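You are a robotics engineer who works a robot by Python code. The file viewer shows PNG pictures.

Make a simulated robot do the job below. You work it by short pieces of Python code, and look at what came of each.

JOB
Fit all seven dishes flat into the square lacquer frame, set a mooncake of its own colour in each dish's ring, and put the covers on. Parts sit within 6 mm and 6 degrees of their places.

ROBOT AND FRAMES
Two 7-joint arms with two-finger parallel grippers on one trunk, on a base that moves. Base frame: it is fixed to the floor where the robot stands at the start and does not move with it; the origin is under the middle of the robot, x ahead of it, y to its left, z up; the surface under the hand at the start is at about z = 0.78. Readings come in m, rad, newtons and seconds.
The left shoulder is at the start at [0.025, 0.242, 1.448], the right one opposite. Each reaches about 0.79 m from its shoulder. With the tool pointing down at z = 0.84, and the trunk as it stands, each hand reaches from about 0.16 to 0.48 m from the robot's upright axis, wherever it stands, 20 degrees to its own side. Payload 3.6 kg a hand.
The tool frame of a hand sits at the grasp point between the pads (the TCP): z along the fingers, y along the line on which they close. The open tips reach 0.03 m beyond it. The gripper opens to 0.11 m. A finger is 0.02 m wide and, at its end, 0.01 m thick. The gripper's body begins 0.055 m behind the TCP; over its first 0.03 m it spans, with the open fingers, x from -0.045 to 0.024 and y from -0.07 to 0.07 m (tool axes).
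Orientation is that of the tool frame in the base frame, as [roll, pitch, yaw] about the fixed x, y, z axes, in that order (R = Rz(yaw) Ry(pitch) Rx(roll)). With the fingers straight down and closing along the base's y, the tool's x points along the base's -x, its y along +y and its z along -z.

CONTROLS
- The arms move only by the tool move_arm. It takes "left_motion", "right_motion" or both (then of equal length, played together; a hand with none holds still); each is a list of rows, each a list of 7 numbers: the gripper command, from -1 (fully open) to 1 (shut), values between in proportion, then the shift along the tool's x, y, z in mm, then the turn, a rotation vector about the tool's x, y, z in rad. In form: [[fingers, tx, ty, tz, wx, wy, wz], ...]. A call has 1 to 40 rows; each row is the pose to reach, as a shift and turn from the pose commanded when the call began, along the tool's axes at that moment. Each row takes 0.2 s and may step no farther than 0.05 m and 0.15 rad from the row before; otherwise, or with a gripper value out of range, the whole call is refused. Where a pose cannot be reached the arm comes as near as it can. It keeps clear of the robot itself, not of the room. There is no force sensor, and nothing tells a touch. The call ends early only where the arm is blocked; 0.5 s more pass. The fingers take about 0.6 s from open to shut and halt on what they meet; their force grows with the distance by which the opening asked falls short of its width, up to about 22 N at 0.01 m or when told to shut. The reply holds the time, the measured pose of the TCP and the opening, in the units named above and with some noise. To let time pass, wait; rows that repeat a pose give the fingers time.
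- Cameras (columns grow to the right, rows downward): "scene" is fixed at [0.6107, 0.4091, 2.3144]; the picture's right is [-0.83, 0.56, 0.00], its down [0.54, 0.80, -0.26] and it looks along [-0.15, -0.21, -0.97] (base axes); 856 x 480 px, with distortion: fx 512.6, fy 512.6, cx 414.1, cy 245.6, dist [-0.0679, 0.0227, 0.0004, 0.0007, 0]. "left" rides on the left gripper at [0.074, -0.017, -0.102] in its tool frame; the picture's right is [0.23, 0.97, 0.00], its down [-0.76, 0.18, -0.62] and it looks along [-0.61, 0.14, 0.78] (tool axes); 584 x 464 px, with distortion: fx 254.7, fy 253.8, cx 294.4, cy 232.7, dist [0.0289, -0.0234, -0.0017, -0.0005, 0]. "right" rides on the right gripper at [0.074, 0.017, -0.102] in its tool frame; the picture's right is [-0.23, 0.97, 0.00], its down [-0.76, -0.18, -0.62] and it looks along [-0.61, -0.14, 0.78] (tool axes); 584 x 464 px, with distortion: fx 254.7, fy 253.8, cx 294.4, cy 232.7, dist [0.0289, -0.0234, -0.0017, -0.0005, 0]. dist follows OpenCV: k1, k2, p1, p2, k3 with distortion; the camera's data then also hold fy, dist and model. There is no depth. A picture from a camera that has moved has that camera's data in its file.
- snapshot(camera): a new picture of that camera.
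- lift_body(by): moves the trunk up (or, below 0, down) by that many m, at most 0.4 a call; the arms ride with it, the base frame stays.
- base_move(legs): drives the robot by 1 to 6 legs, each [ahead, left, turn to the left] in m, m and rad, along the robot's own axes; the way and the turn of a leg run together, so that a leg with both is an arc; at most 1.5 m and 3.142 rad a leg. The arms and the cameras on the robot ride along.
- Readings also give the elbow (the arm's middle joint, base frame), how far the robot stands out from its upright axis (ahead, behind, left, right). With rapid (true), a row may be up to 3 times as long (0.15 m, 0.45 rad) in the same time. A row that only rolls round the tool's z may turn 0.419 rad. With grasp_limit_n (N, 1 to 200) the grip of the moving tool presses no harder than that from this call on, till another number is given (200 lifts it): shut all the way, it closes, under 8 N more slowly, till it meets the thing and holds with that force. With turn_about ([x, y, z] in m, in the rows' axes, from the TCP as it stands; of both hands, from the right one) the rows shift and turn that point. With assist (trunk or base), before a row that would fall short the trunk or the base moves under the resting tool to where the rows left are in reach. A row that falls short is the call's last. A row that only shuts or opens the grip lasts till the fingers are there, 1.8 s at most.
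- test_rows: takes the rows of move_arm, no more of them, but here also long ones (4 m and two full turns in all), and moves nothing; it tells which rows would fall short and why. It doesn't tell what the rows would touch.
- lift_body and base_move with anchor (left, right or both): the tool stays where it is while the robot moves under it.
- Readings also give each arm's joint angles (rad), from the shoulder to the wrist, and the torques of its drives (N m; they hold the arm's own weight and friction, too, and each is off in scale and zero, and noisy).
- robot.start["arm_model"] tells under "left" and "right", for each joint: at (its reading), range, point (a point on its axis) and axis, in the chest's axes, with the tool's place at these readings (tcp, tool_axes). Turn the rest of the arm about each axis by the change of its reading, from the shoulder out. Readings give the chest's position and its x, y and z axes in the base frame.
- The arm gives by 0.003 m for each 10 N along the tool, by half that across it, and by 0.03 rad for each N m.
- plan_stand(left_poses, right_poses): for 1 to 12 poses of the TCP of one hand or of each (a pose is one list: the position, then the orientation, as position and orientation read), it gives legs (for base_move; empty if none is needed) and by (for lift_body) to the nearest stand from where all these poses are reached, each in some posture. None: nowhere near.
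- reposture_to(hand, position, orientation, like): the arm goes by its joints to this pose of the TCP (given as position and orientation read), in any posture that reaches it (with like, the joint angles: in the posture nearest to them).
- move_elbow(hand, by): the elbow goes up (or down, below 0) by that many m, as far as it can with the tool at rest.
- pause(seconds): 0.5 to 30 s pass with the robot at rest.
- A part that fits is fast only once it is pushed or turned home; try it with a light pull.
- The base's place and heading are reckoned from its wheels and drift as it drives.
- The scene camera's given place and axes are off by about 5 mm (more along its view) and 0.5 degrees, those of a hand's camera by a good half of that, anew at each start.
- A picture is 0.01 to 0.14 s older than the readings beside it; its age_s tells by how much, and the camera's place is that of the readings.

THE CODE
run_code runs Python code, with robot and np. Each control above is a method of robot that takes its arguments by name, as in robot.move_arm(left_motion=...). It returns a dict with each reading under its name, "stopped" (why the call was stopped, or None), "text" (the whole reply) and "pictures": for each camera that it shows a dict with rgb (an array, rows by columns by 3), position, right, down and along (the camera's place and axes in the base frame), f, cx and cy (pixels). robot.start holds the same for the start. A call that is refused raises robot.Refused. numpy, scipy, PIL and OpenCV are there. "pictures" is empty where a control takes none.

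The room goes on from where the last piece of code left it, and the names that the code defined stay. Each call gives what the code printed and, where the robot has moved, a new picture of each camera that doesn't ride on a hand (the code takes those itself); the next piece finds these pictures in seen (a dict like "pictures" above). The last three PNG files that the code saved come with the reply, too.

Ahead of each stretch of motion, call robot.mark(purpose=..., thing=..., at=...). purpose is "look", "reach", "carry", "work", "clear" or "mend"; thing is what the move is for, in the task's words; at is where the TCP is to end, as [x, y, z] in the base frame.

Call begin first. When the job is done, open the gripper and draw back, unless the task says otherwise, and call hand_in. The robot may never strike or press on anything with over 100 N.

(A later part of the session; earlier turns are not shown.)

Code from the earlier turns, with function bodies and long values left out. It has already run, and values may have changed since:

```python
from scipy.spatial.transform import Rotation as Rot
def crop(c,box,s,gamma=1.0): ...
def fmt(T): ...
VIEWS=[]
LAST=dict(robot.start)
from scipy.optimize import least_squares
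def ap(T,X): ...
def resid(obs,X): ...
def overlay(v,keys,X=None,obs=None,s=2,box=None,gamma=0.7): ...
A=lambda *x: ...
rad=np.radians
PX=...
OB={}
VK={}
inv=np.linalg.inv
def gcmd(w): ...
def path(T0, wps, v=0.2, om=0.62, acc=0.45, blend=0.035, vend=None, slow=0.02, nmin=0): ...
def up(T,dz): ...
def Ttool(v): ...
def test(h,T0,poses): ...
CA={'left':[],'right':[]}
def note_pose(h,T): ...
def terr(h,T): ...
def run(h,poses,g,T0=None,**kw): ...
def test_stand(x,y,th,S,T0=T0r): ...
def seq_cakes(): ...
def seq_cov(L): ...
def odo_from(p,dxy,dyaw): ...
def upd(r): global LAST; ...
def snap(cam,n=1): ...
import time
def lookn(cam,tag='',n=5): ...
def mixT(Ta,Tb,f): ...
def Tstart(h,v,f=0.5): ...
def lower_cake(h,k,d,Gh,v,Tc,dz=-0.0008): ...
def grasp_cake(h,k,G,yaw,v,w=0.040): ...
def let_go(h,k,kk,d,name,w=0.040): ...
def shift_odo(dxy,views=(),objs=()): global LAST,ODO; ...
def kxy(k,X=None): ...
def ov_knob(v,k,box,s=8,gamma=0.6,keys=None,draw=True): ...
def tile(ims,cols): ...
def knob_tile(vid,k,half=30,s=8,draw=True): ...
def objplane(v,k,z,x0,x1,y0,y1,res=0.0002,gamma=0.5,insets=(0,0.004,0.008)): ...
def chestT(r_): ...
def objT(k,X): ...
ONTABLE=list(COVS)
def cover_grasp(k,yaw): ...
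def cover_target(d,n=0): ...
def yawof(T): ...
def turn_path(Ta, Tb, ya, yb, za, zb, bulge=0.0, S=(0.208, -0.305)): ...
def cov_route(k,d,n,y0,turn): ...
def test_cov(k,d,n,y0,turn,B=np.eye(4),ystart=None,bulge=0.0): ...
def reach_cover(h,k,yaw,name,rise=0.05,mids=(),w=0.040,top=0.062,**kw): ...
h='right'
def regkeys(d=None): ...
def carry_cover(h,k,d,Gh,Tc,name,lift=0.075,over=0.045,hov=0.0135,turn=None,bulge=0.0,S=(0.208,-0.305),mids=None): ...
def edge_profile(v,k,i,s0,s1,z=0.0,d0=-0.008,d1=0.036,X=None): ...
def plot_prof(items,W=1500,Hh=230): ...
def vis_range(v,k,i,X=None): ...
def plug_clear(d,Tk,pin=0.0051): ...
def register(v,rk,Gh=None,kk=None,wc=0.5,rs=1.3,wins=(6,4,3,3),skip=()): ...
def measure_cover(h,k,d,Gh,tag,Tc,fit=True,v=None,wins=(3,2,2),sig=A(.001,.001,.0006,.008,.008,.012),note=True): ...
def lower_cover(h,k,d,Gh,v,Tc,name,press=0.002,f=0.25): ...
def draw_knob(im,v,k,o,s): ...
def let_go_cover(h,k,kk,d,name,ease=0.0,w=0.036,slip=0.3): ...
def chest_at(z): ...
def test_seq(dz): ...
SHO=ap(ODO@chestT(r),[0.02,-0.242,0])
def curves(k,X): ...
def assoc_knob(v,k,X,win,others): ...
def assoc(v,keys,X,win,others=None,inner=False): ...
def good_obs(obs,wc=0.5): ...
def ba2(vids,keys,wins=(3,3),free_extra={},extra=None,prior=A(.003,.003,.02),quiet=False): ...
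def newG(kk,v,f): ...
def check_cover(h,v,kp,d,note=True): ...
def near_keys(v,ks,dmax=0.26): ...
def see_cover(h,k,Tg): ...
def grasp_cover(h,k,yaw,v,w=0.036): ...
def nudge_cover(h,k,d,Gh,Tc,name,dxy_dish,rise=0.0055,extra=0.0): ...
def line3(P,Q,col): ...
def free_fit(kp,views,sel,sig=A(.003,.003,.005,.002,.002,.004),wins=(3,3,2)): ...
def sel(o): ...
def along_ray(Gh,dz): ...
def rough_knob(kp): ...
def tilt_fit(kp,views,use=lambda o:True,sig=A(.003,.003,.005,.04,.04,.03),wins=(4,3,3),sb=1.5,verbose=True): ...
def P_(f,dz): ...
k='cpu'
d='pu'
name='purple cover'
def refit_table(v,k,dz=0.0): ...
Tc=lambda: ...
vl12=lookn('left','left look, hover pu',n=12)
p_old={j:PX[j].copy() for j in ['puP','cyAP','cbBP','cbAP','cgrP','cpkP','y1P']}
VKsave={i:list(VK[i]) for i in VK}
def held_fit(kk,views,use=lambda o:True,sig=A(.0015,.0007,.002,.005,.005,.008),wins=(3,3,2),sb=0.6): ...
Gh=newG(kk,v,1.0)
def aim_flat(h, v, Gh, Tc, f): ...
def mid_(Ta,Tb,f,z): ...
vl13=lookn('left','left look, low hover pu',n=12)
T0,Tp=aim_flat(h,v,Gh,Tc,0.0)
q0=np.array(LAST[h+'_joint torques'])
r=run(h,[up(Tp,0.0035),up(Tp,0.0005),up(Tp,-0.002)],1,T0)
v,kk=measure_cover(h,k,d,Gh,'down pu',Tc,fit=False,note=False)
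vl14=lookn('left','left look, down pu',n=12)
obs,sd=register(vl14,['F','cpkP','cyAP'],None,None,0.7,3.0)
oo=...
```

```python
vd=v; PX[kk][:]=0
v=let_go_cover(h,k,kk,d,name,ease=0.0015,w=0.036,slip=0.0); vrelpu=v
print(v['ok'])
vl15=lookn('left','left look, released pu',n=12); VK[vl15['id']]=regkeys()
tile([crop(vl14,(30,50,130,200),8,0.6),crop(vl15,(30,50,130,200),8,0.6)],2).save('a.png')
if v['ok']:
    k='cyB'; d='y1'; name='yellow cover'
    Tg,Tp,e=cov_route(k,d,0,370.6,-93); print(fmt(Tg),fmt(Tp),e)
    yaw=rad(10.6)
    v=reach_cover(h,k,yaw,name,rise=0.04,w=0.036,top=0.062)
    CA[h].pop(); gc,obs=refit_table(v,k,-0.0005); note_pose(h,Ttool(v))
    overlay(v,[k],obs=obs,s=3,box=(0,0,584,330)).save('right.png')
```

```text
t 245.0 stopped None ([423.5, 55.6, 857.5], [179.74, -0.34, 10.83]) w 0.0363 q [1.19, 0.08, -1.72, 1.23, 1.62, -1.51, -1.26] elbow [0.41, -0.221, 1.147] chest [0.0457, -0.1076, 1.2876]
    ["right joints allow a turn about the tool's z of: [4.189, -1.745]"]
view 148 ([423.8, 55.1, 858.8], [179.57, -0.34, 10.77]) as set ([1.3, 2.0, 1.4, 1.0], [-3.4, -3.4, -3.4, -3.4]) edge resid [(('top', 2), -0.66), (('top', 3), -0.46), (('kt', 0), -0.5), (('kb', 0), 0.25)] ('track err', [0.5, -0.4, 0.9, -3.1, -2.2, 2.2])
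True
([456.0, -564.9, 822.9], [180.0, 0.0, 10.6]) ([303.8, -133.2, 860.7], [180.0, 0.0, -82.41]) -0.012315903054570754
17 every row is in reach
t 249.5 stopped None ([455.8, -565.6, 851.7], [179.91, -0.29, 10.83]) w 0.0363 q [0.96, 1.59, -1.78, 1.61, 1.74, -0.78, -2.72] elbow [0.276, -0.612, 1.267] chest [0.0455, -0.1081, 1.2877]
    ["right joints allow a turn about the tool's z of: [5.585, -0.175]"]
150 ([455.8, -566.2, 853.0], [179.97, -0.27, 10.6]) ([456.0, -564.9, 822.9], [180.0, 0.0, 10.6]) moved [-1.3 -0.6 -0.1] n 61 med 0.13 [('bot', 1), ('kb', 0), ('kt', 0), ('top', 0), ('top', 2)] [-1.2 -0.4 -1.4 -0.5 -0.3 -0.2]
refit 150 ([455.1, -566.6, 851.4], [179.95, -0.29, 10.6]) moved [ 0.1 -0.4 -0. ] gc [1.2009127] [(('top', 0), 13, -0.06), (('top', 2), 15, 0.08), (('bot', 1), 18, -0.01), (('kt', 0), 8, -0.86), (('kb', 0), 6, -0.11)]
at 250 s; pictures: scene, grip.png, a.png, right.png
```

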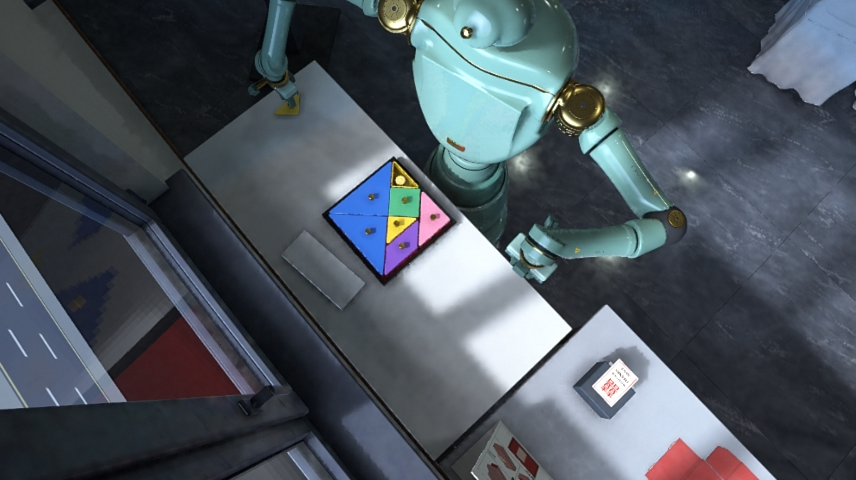

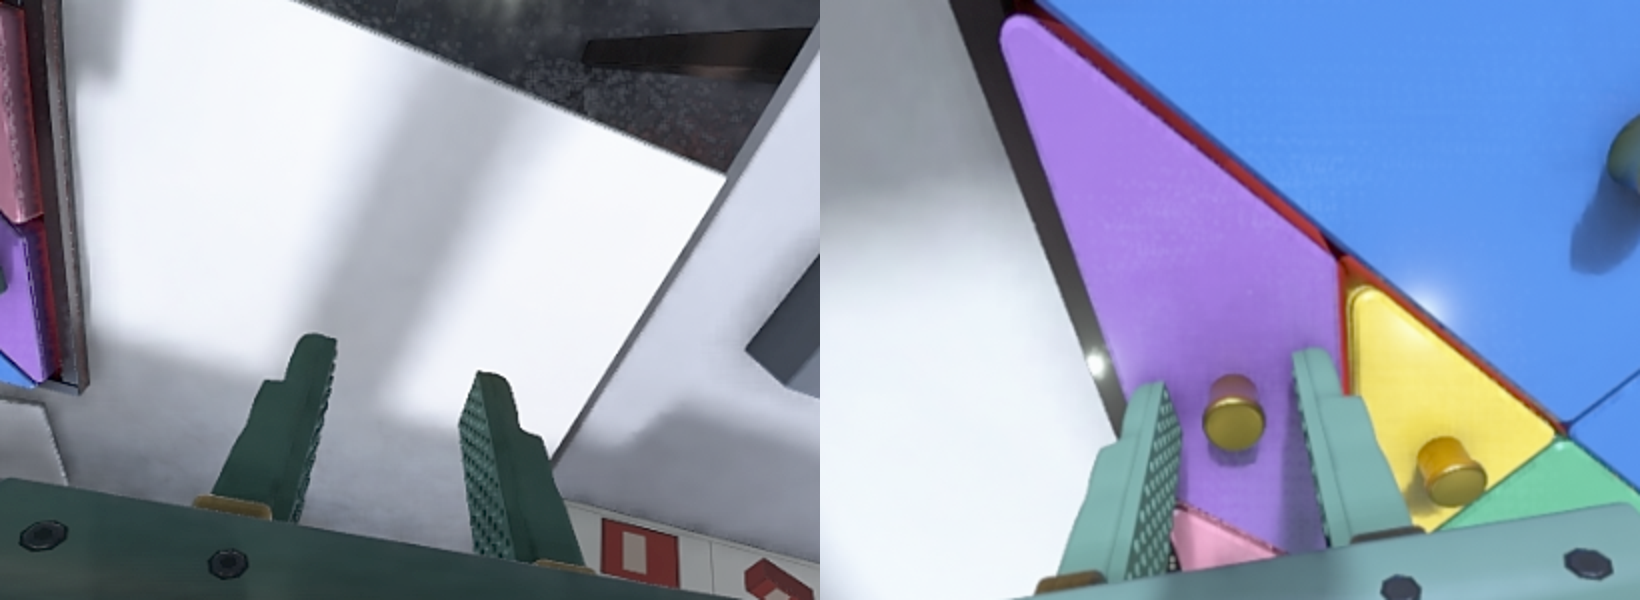

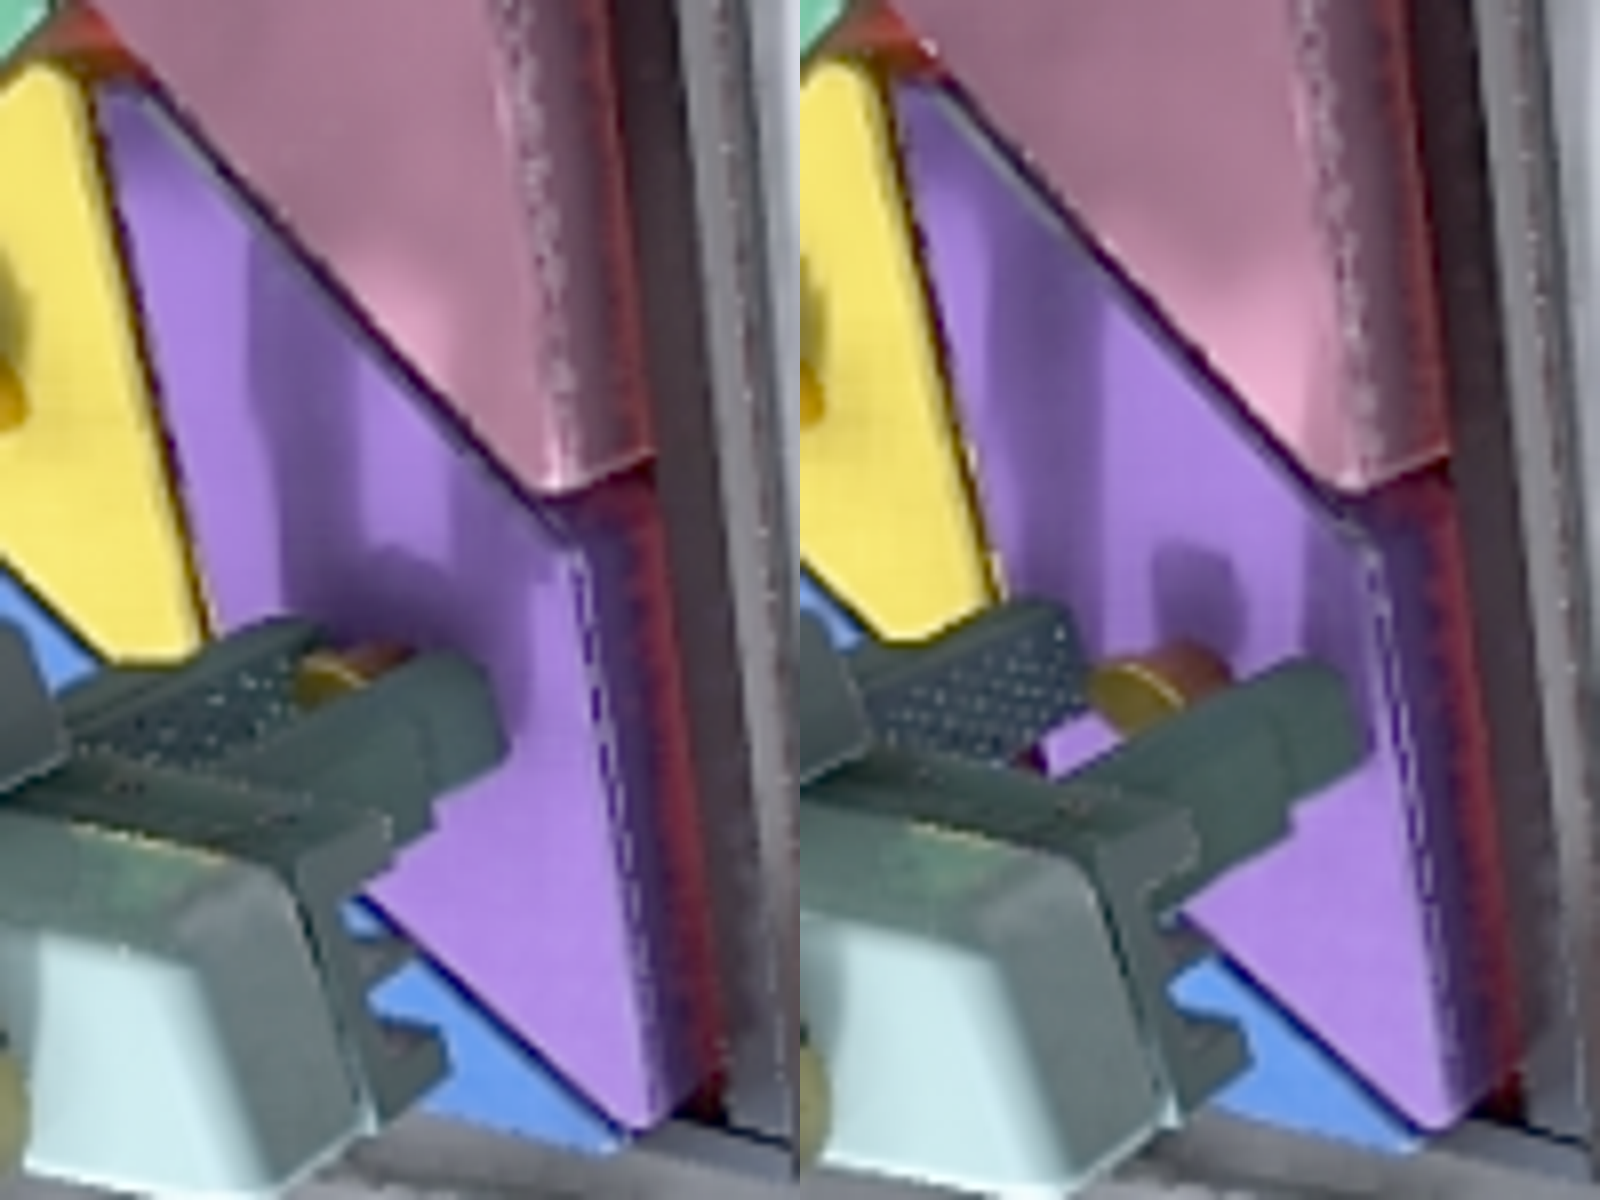

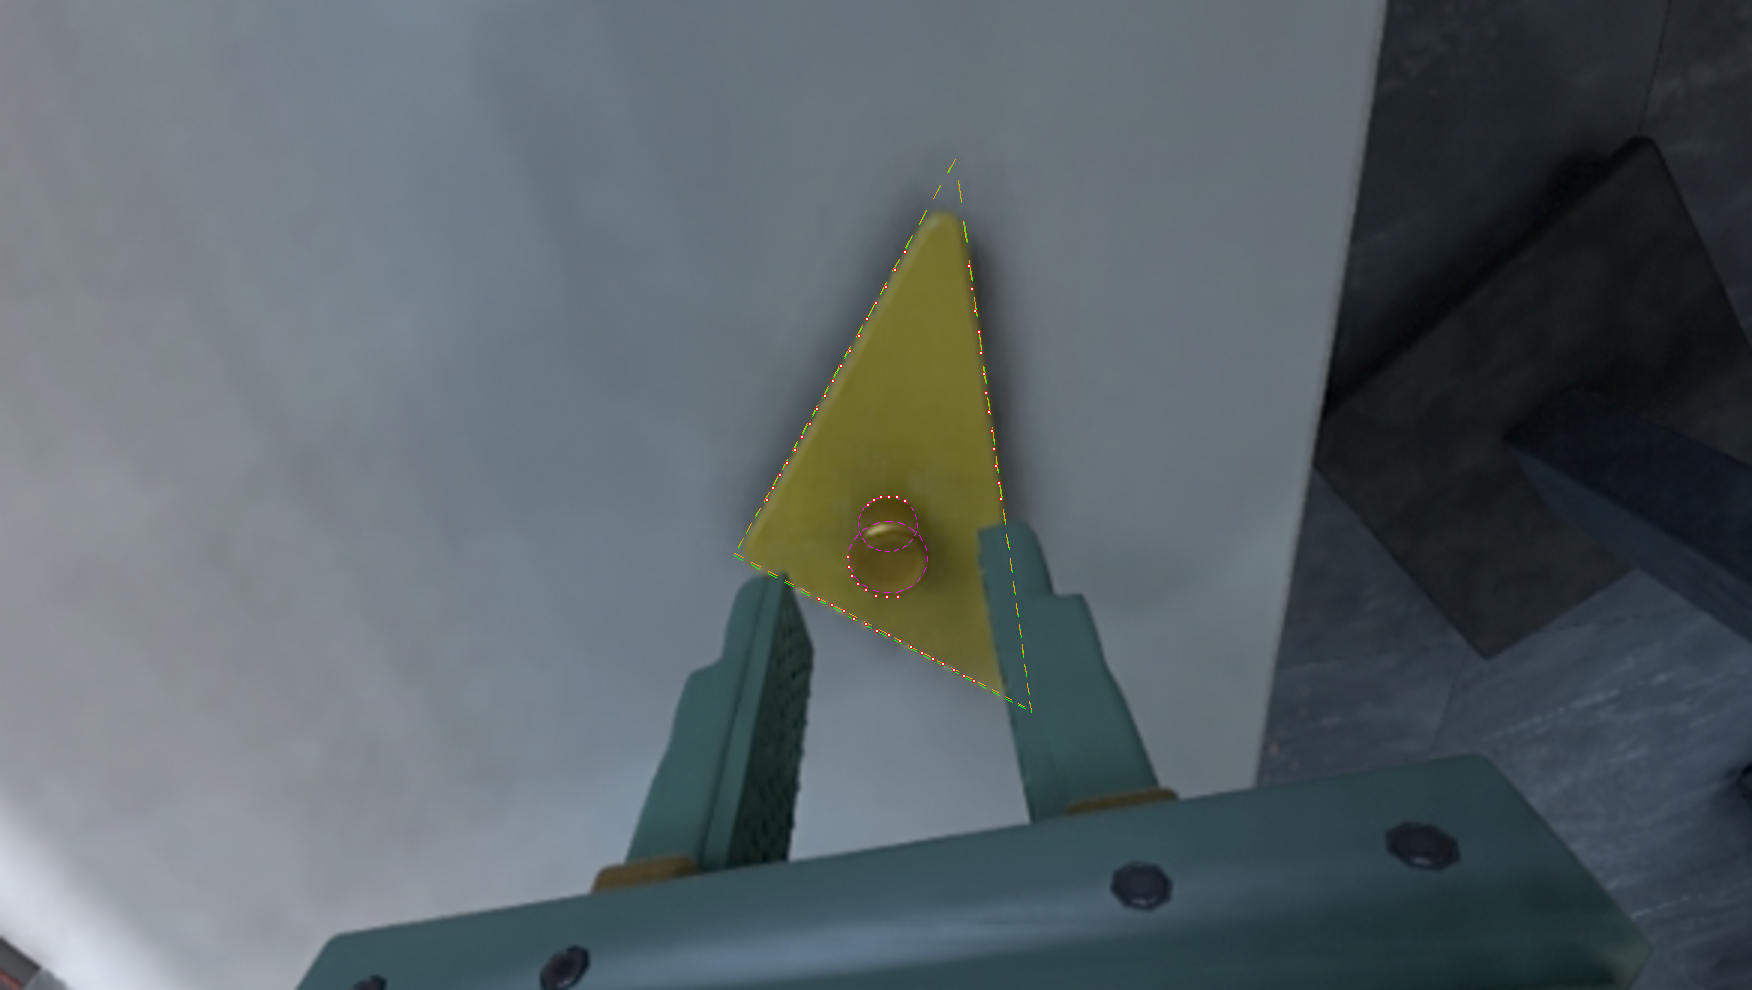

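```python
vl16=lookn('left','left look, frame free 3',n=12); VK[vl16['id']]=regkeys()
T0=Tstart(h,v,0.35); Tg=cover_grasp(k,yaw); print(fmt(T0),fmt(Tg))
pl=path(T0,[up(Tg,0.016),Tg],v=0.07,blend=0.004,vend=0.04); tt=test(h,T0,pl); print(tt); assert 'every' in tt
robot.mark(purpose='reach',thing=name,at=Tg[:3,3].tolist())
r=run(h,pl+[Tg],[gcmd(0.036)]*len(pl)+[1],T0,grasp_limit_n=18)
v=lookn(h,'grip '+k,n=8); VK[v['id']]=list(ONTABLE)+['F']
gc,obs=refit_table(v,k,-0.0005); ONTABLE.remove(k); Tt=Ttool(v); note_pose(h,Tt); Gh=inv(objT(k,PX))@Tt
print('Gh',fmt(Gh),'knob in tool',(ap(inv(Gh),np.r_[kxy(k),0.026])*1000).round(1),terr(h,Tt))
overlay(v,[k],obs=obs,s=3,box=(0,0,584,330),gamma=0.6).save('grip.png'); vgy=v
tile([crop(VIEWS[i],(270,175,330,235),8,0.6) for i in (123,141,146,v['id'])],4).save('c.png')
crop(vl16,(0,0,140,200),9,0.7).save('b.png')
```

```text
([455.4, -566.0, 851.0], [179.96, -0.19, 10.6]) ([454.8, -566.0, 822.9], [180.0, 0.0, 10.6])
every row is in reach
t 251.7 stopped None ([455.7, -566.0, 823.3], [-179.68, 0.23, 10.89]) w 0.0168 q [0.91, 1.51, -1.81, 1.52, 1.77, -0.7, -2.77] elbow [0.289, -0.601, 1.248] chest [0.0453, -0.1081, 1.2877]
    ["right joints allow a turn about the tool's z of: [5.76, -0.175]"]
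refit 152 ([454.9, -565.8, 822.1], [-179.8, 0.18, 10.78]) moved [0.2 0.3 0.1] gc [1.27607087] [(('top', 0), 12, 0.0), (('top', 2), 3, -0.06), (('bot', 1), 17, 0.09), (('kb', 0), 3, -0.01)]
Gh ([-0.3, 5.2, 42.4], [-179.8, 0.18, 0.63]) knob in tool [ 0.3 -0.1 16.4] ('track err', [-0.4, -0.9, -0.0, 3.1, 0.5, 3.2])
at 252 s; pictures: scene, grip.png, c.png, b.png
```

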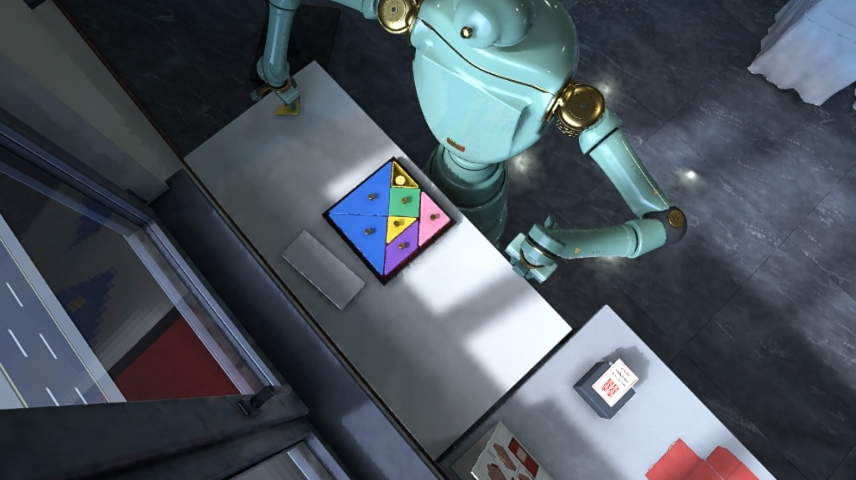

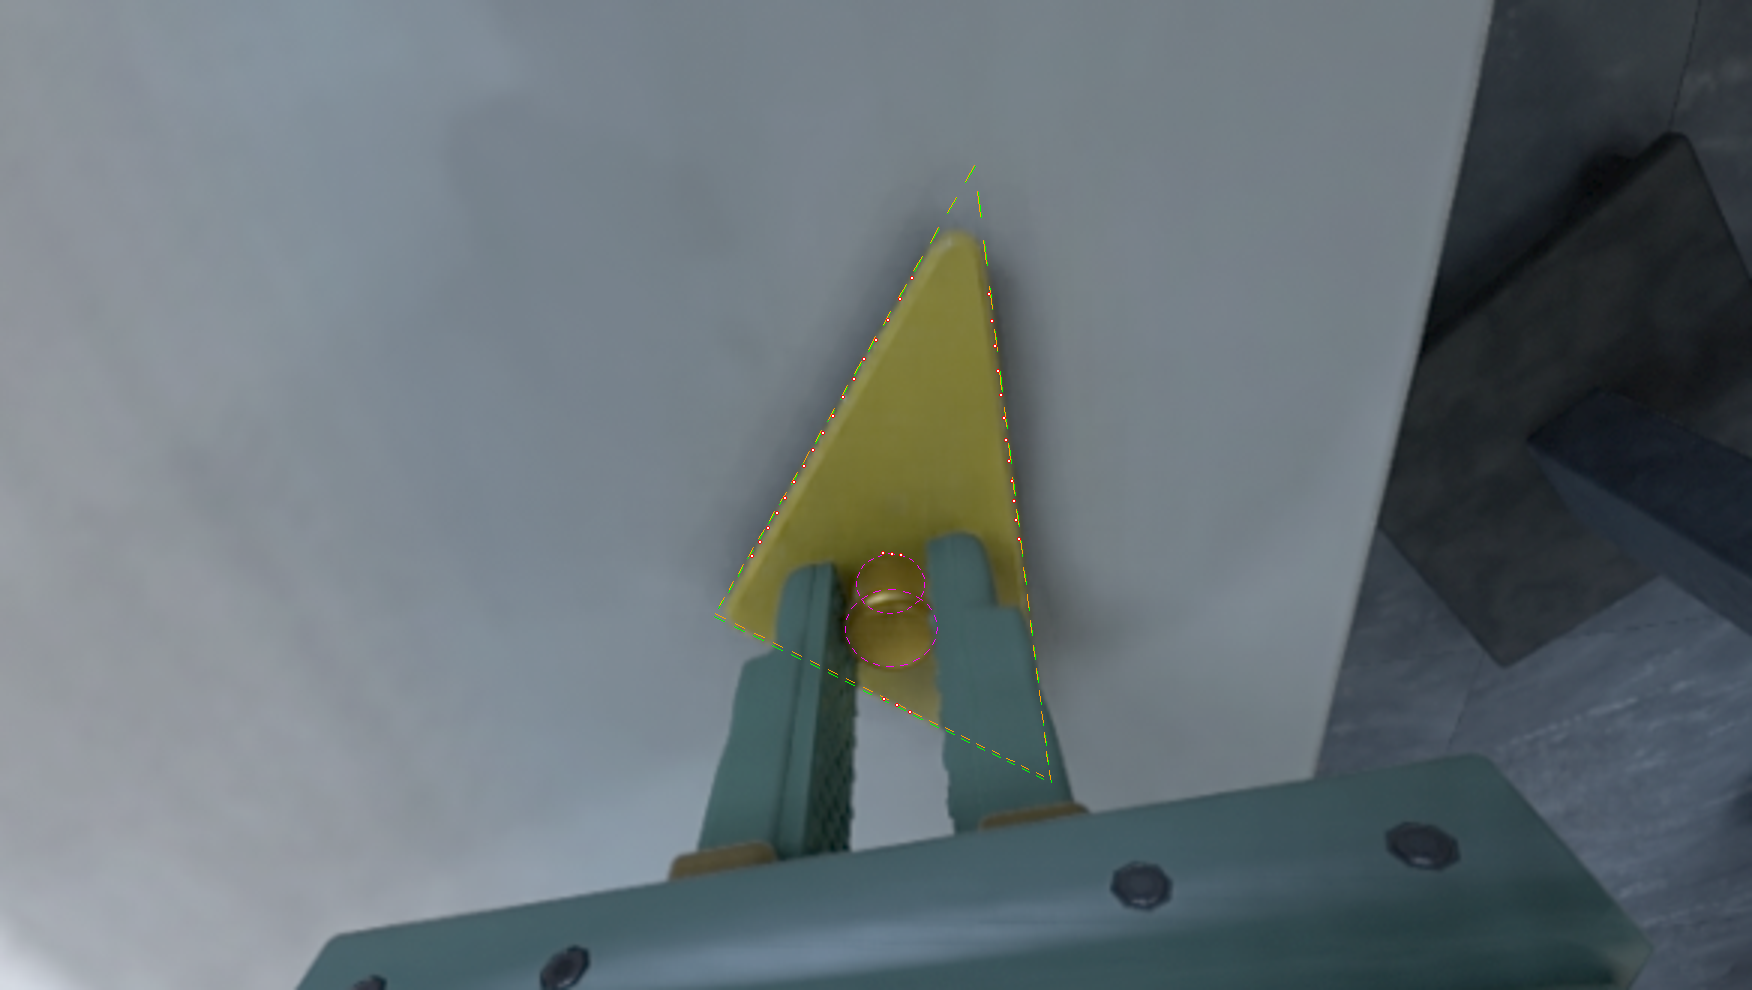

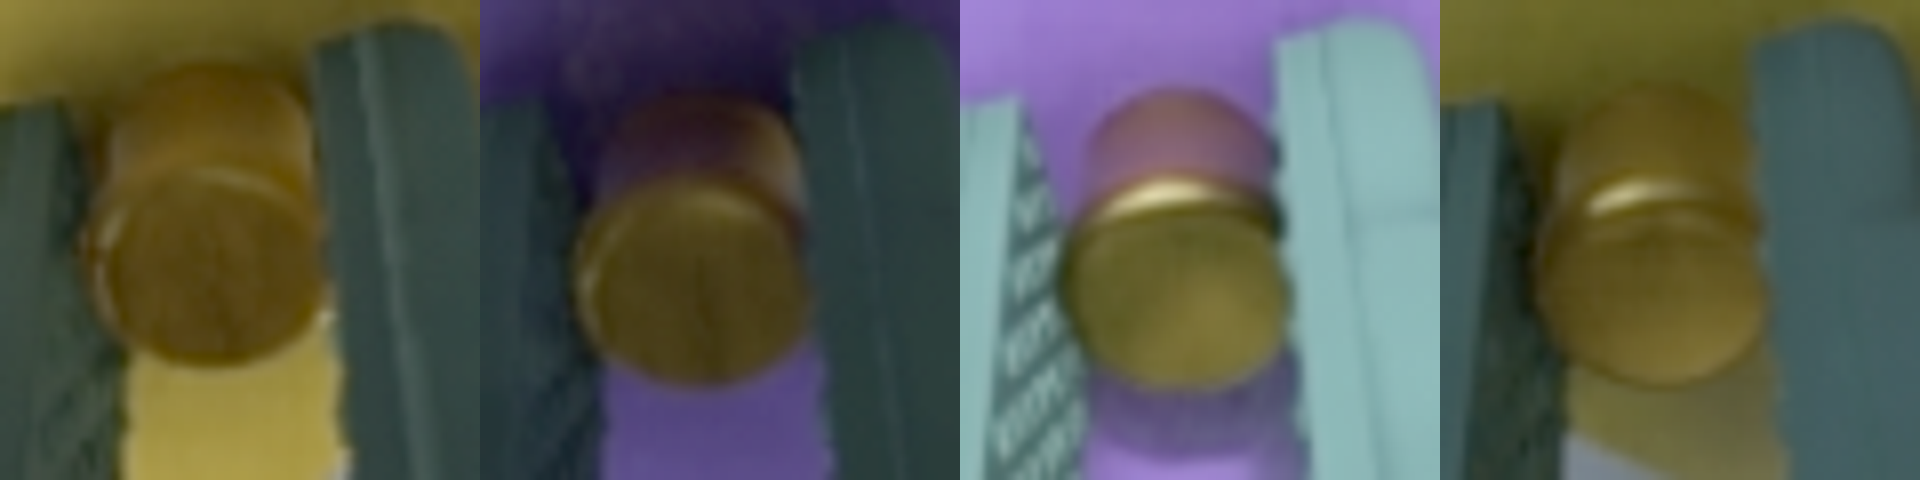

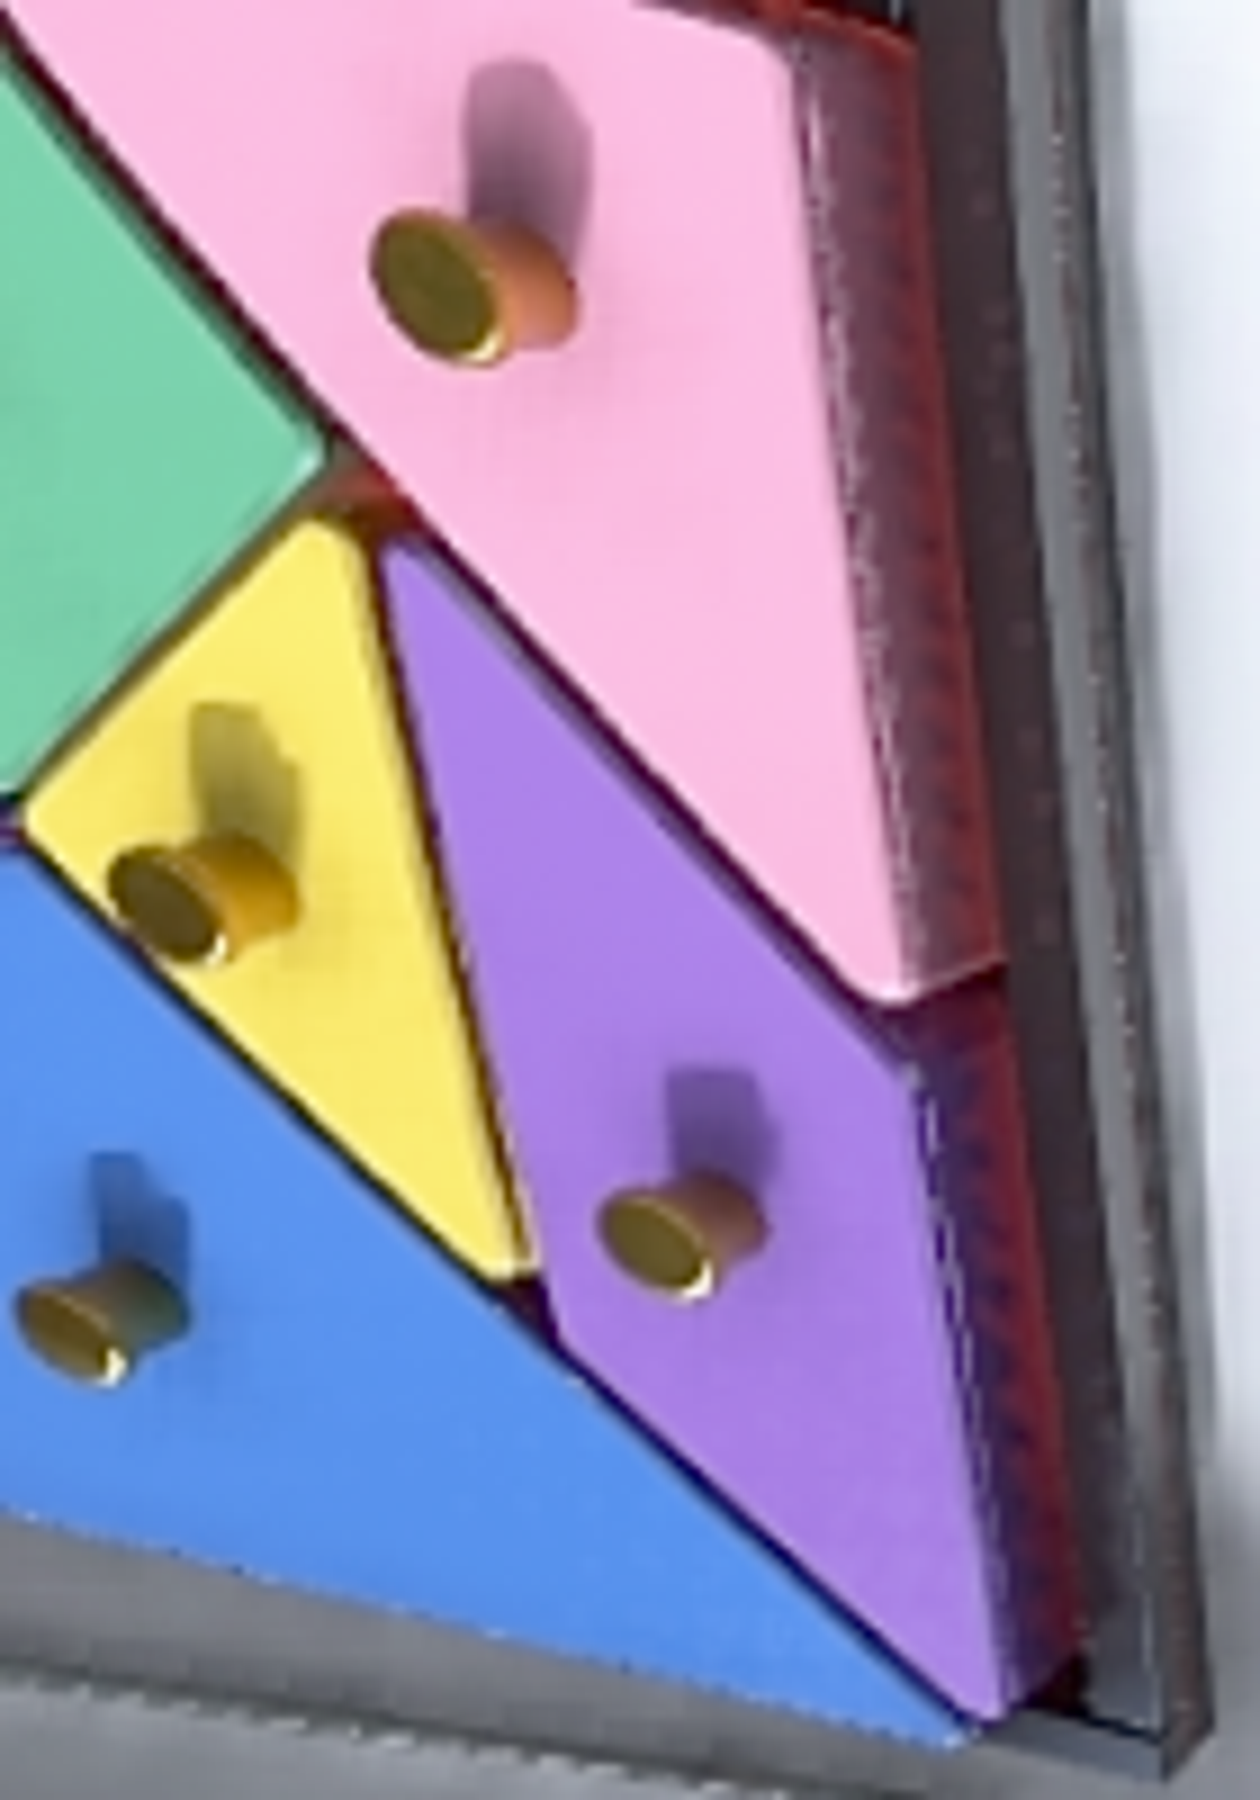

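```python
cand=[]
for w in VIEWS:
    if w['cam']!='scene' and 'y1P' in VK.get(w['id'],[]):
        oo=assoc(w,['y1P'],PX,3,others=VK[w['id']],inner=w.get('inner',False))
        if oo: print(w['id'],w['cam'],w['tag'],[(o['key'],len(r_),round(float(np.median(r_)),1)) for o,r_ in zip(oo,resid(oo,PX))])
```

```text
26 left released y1 [(('top', 0), 22, 2.4), (('top', 1), 10, 0.2), (('top', 2), 11, -2.4), (('in', 0), 20, -2.6), (('ro', 0), 9, 1.0), (('ri', 0), 9, -1.2)]
29 left hover slot gr [(('top', 0), 21, 2.3), (('top', 1), 16, 0.1), (('ro', 0), 9, 1.4), (('ri', 0), 6, -1.4)]
30 left low gr [(('top', 0), 10, 2.7), (('top', 1), 13, 0.1), (('in', 2), 12, 2.3), (('ro', 0), 13, 1.0), (('ri', 0), 15, -0.8)]
31 left down gr [(('top', 1), 12, -0.4), (('top', 2), 5, -2.6), (('ro', 0), 10, 1.2), (('ri', 0), 10, -1.3)]
32 left released gr [(('top', 0), 3, 2.9), (('top', 1), 12, 0.1), (('in', 2), 14, 2.4), (('ro', 0), 13, 1.2), (('ri', 0), 12, -1.1)]
55 left hover ring y1 [(('top', 0), 20, 2.0), (('top', 1), 6, -0.8), (('top', 2), 6, -1.4), (('in', 0), 23, -2.1), (('ro', 0), 4, 0.5), (('ri', 0), 5, -0.3)]
56 left down y1 [(('top', 0), 15, 2.7), (('top', 1), 5, -0.7), (('top', 2), 4, -1.4), (('in', 0), 23, -2.5)]
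57 left released yelB [(('top', 0), 21, 2.2), (('top', 1), 5, 0.2), (('top', 2), 7, -1.7), (('in', 0), 23, -2.0), (('ro', 0), 3, -1.1), (('ri', 0), 2, -0.0)]
60 left hover ring gr [(('top', 0), 12, 2.7), (('top', 1), 18, -0.5), (('top', 2), 18, -2.4), (('in', 2), 16, 1.9), (('ro', 0), 7, -0.1), (('ri', 0), 9, 0.9)]
61 left down gr [(('top', 0), 6, 2.6), (('top', 1), 18, -0.5), (('top', 2), 7, -2.0), (('in', 2), 16, 2.6), (('ro', 0), 5, -0.0), (('ri', 0), 8, 0.9)]
62 left released green [(('top', 0), 2, 2.0), (('top', 1), 18, -1.1), (('top', 2), 9, -2.0), (('in', 2), 16, 2.5), (('ro', 0), 8, 0.4), (('ri', 0), 10, 0.9)]
65 right right parked [(('top', 1), 6, -0.8), (('in', 1), 4, 0.3)]
72 right hover ring b1 [(('ro', 0), 3, -1.6), (('ri', 0), 3, 2.5)]
73 right down b1 [(('top', 1), 3, 0.3)]
77 right hover ring pk [(('top', 0), 18, 1.4), (('top', 2), 6, -1.6), (('in', 0), 16, -1.7), (('in', 2), 5, 1.0), (('ri', 0), 5, 0.7)]
97 right hover dish gr [(('top', 0), 15, 2.3), (('top', 1), 2, -1.6), (('top', 2), 17, 2.0), (('in', 1), 2, 0.6), (('ro', 0), 7, -2.1), (('ri', 0), 3, 1.9)]
98 right down gr [(('top', 0), 15, 2.3), (('top', 1), 2, -1.5), (('top', 2), 17, -2.5), (('in', 1), 2, 0.4), (('ro', 0), 7, -2.1), (('ri', 0), 5, 1.6)]
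99 right released cgr [(('top', 0), 15, 2.5), (('top', 1), 2, -1.7), (('top', 2), 13, -2.4), (('in', 1), 2, 0.4), (('ro', 0), 7, -2.0), (('ri', 0), 4, 1.7)]
105 right after lift [(('top', 0), 7, 1.2), (('top', 2), 18, -1.6), (('in', 2), 15, 1.2)]
113 right hover dish pk [(('top', 2), 2, -2.8), (('ro', 0), 2, -1.5), (('ri', 0), 3, 1.2)]
114 right down pk [(('top', 2), 3, -2.8), (('ri', 0), 3, 1.3)]
115 right nudged pk [(('top', 2), 9, -2.5), (('ro', 0), 2, -1.5), (('ri', 0), 3, 1.2)]
118 right released cpk [(('top', 2), 8, -2.6), (('ro', 0), 2, -1.5), (('ri', 0), 2, 1.3)]
124 right hover dish y2 [(('top', 1), 5, 0.3), (('in', 1), 3, 0.2)]
130 right hover pink again [(('top', 0), 17, 0.2), (('in', 2), 13, -0.0), (('ro', 0), 3, -0.2)]
132 right regrip pink [(('top', 0), 14, 1.5), (('in', 2), 11, 1.0), (('ro', 0), 2, 1.3)]
134 right pressed pink [(('top', 0), 14, 1.6), (('in', 2), 9, 1.1), (('ro', 0), 2, 1.3)]
136 right released pink again [(('top', 0), 14, 0.1), (('in', 2), 10, -0.1), (('ro', 0), 2, -0.0)]
138 right on the way, blue edge [(('top', 0), 8, 1.3)]
142 right hover dish pu [(('top', 0), 2, -0.3), (('top', 1), 18, 0.2), (('in', 1), 16, 0.2)]
144 right low hover pu [(('top', 0), 2, -0.2), (('top', 1), 18, 0.1), (('in', 1), 16, 0.1)]
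146 right down pu [(('top', 0), 2, -0.0), (('top', 1), 18, 0.2), (('in', 1), 16, 0.1)]
148 right released cpu [(('top', 1), 18, 0.3), (('in', 1), 16, 0.2)]
at 252 s; pictures: none, as the robot has not moved
```

```python
keys=['y1P','cyAP','cbBP','cbAP','cgrP','cpkP','cpuP']
p_old={j:PX[j].copy() for j in keys}
VKsave={i:list(VK[i]) for i in VK}
for i in (118,124,128,130): VK[i]=[j for j in VK[i] if j!='cpkP']
for i in (57,62,77,99,105,110): VK[i]=[j for j in VK[i] if j not in('pkP','puP')]
PX['y1P'][:2]+=A(0.0008,0.0004)
t0=time.time()
obs,sd=ba2([57,62,77,99,105,110,118,128,130,136,138,139,142,148,151],keys,wins=(4,3,2),prior=A(.0015,.0015,.01))
for j in keys: print(j,((PX[j]-p_old[j])*[1000,1000,57.3]).round(2),(sd[j]*[1000,1000,57.3]).round(2))
for i in VKsave: VK[i]=VKsave[i]
print(time.time()-t0)
for o,r_ in zip(obs,resid(obs,PX)):
    if o['k']=='y1P': print(o['v']['id'],o['key'],len(r_),round(float(np.median(r_)),2),end='; ')
```

```text
view 57 149 med 0.25 [-0.2 -0.5 -0.1  0.3 -0.1  0.2]
view 62 316 med 0.36 [ 0.6 -0.5  0.1 -1.4 -3.5  0.1]
view 77 141 med 0.26 [ 1.9  0.2  0.7  0.1 -0.9  3.4]
view 99 395 med 0.19 [-1.4 -1.2  0.   0.3  2.8 -0. ]
view 105 501 med 0.21 [-0.6 -0.8  1.1  0.   0.1 -1.3]
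view 110 285 med 0.19 [ 0.8 -2.2  0.  -1.1 -1.6  2.3]
view 118 204 med 0.39 [-0.5  0.6  0.9  0.6  0.  -0.4]
view 128 238 med 0.22 [-1.  -2.3 -0.6 -0.5  3.2  0.5]
view 130 173 med 0.14 [ 1.2 -0.9 -1.   0.2 -0.3 -2.9]
view 136 182 med 0.12 [ 0.1 -1.4 -0.5  0.8 -1.1 -2.2]
view 138 33 med 0.10 [-0.3 -0.3  0.2  0.   0.2 -0.3]
view 139 322 med 0.16 [ 0.9  1.3 -1.   2.6 -0.7 -3.4]
view 142 181 med 0.23 [-0.4 -0.6  0.   2.7  1.6 -1.1]
view 148 213 med 0.25 [ 0.7 -0.9 -1.4  1.2 -1.1 -1. ]
view 151 268 med 0.18 [ 0.6  1.2 -1.5  0.5 -0.9 -1.6]
y1P [1.12 0.68 0.13] [0.03 0.04 0.05]
cyAP [0.39 0.03 0.  ] [0.08 0.06 0.1 ]
cbBP [0.18 0.21 0.26] [0.06 0.07 0.05]
cbAP [ 0.36  0.35 -0.02] [0.07 0.07 0.05]
cgrP [0.41 0.29 0.2 ] [0.04 0.05 0.09]
cpkP [ 0.39 -0.08  0.09] [0.1 0.1 0.1]
cpuP [-0.18 -0.02  0.2 ] [0.13 0.1  0.09]
13.544116258621216
57 ('top', 0) 26 0.77; 57 ('top', 1) 4 0.31; 57 ('top', 2) 5 0.26; 57 ('in', 0) 23 -0.26; 57 ('ro', 0) 5 -0.87; 62 ('top', 0) 24 0.24; 62 ('top', 1) 18 0.27; 62 ('top', 2) 18 -0.31; 62 ('in', 0) 23 -0.59; 62 ('in', 2) 16 -0.32; 62 ('ro', 0) 8 -0.17; 62 ('ri', 0) 14 0.12; 77 ('top', 0) 18 0.13; 77 ('top', 2) 5 -0.52; 77 ('in', 0) 15 -0.33; 77 ('in', 2) 4 -0.03; 77 ('ro', 0) 2 -0.04; 77 ('ri', 0) 3 0.03; 99 ('top', 0) 15 -0.01; 99 ('top', 1) 2 -0.42; 99 ('top', 2) 18 -0.18; 99 ('in', 1) 2 -0.36; 99 ('ro', 0) 7 0.0; 99 ('ri', 0) 6 -0.12; 105 ('top', 0) 8 -0.11; 105 ('top', 2) 18 0.13; 105 ('in', 2) 16 -0.51; 105 ('ro', 0) 2 0.88; 118 ('top', 2) 18 -0.87; 118 ('in', 2) 16 -0.18; 118 ('ro', 0) 2 0.07; 118 ('ri', 0) 3 -0.61; 130 ('top', 0) 17 -0.04; 130 ('in', 2) 13 -0.6; 130 ('ro', 0) 5 -0.18; 136 ('top', 0) 15 -0.16; 136 ('in', 2) 7 -0.63; 136 ('ro', 0) 2 -0.27; 138 ('top', 0) 8 -0.06; 142 ('top', 0) 2 -0.47; 142 ('top', 1) 18 0.27; 142 ('in', 1) 16 0.04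; 148 ('top', 0) 2 -0.42; 148 ('top', 1) 18 0.43; 148 ('in', 1) 16 -0.02;
at 252 s; pictures: none, as the robot has not moved
```

```python
Gh=along_ray(Gh,0.0003)
Tc=lambda: cover_target(d,0)
v,kk=carry_cover(h,k,d,Gh,Tc,name,lift=0.07,over=0.035,hov=0.0095,bulge=0.03,S=SHO[:2])
oo=held_fit(kk,[v],sig=A(.0007,.0005,.0007,.004,.004,.008))
```

```text
17 -93 every row is in reach
t 255.5 stopped None ([305.3, -129.7, 869.7], [-179.85, 0.23, -81.87]) w 0.0168 q [0.94, 0.63, -1.7, 2.16, 1.33, -1.76, 0.82] elbow [0.4, -0.404, 1.11] chest [0.0444, -0.1085, 1.2883]
    ["right joints allow a turn about the tool's z of: [2.269, -4.014]"]
view 153 n 208 med 0.26 corr [-0.7 -0.8 -1.   0.2  0.2 -0.2] sd [0.3 0.3 0.2 1.3 1.1 1. ] own rim pts 0
  without slip ([-0.5, 0.7, 9.9], [0.03, -0.1, 0.11]) slip in hand [-0.5  0.9 -0.5 -0.  -0.4  0.7] n 39 [('bot', 1), ('kb', 0), ('kt', 0), ('top', 0), ('top', 2)]
  cover off target ([-1.1, 1.6, 9.5], [0.02, -0.45, 0.83]) plug play / corner height over rim ([2.3, 0.4, -0.8], [5.7, 6.5, 6.1]) ('track err', [0.5, 0.6, 0.4, -1.6, -0.8, 1.9])
slip [ 0.3  0.9  0.5 -0.  -0.   0.3  0.4  0. ] sd [0.4 0.2 0.7 0.2 0.2 0.3 0.3 0.6] 
   off target ([-0.2, 1.6, 10.4], [0.03, -0.12, 0.4]) ([2.7, 0.2, 0.0], [6.9, 7.1, 7.0])
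     153 ('top', 0) 12 [0.3 0.6 0.7]
     153 ('top', 2) 2 [0.4 0.4 0.4]
     153 ('bot', 1) 15 [0.7 0.4 0.1]
     153 ('kt', 0) 4 [-0.5 -0.6 -0.8]
     153 ('kb', 0) 3 [-0.8 -0.8 -0.8]
at 256 s; pictures: scene, right.png, grip.png
```

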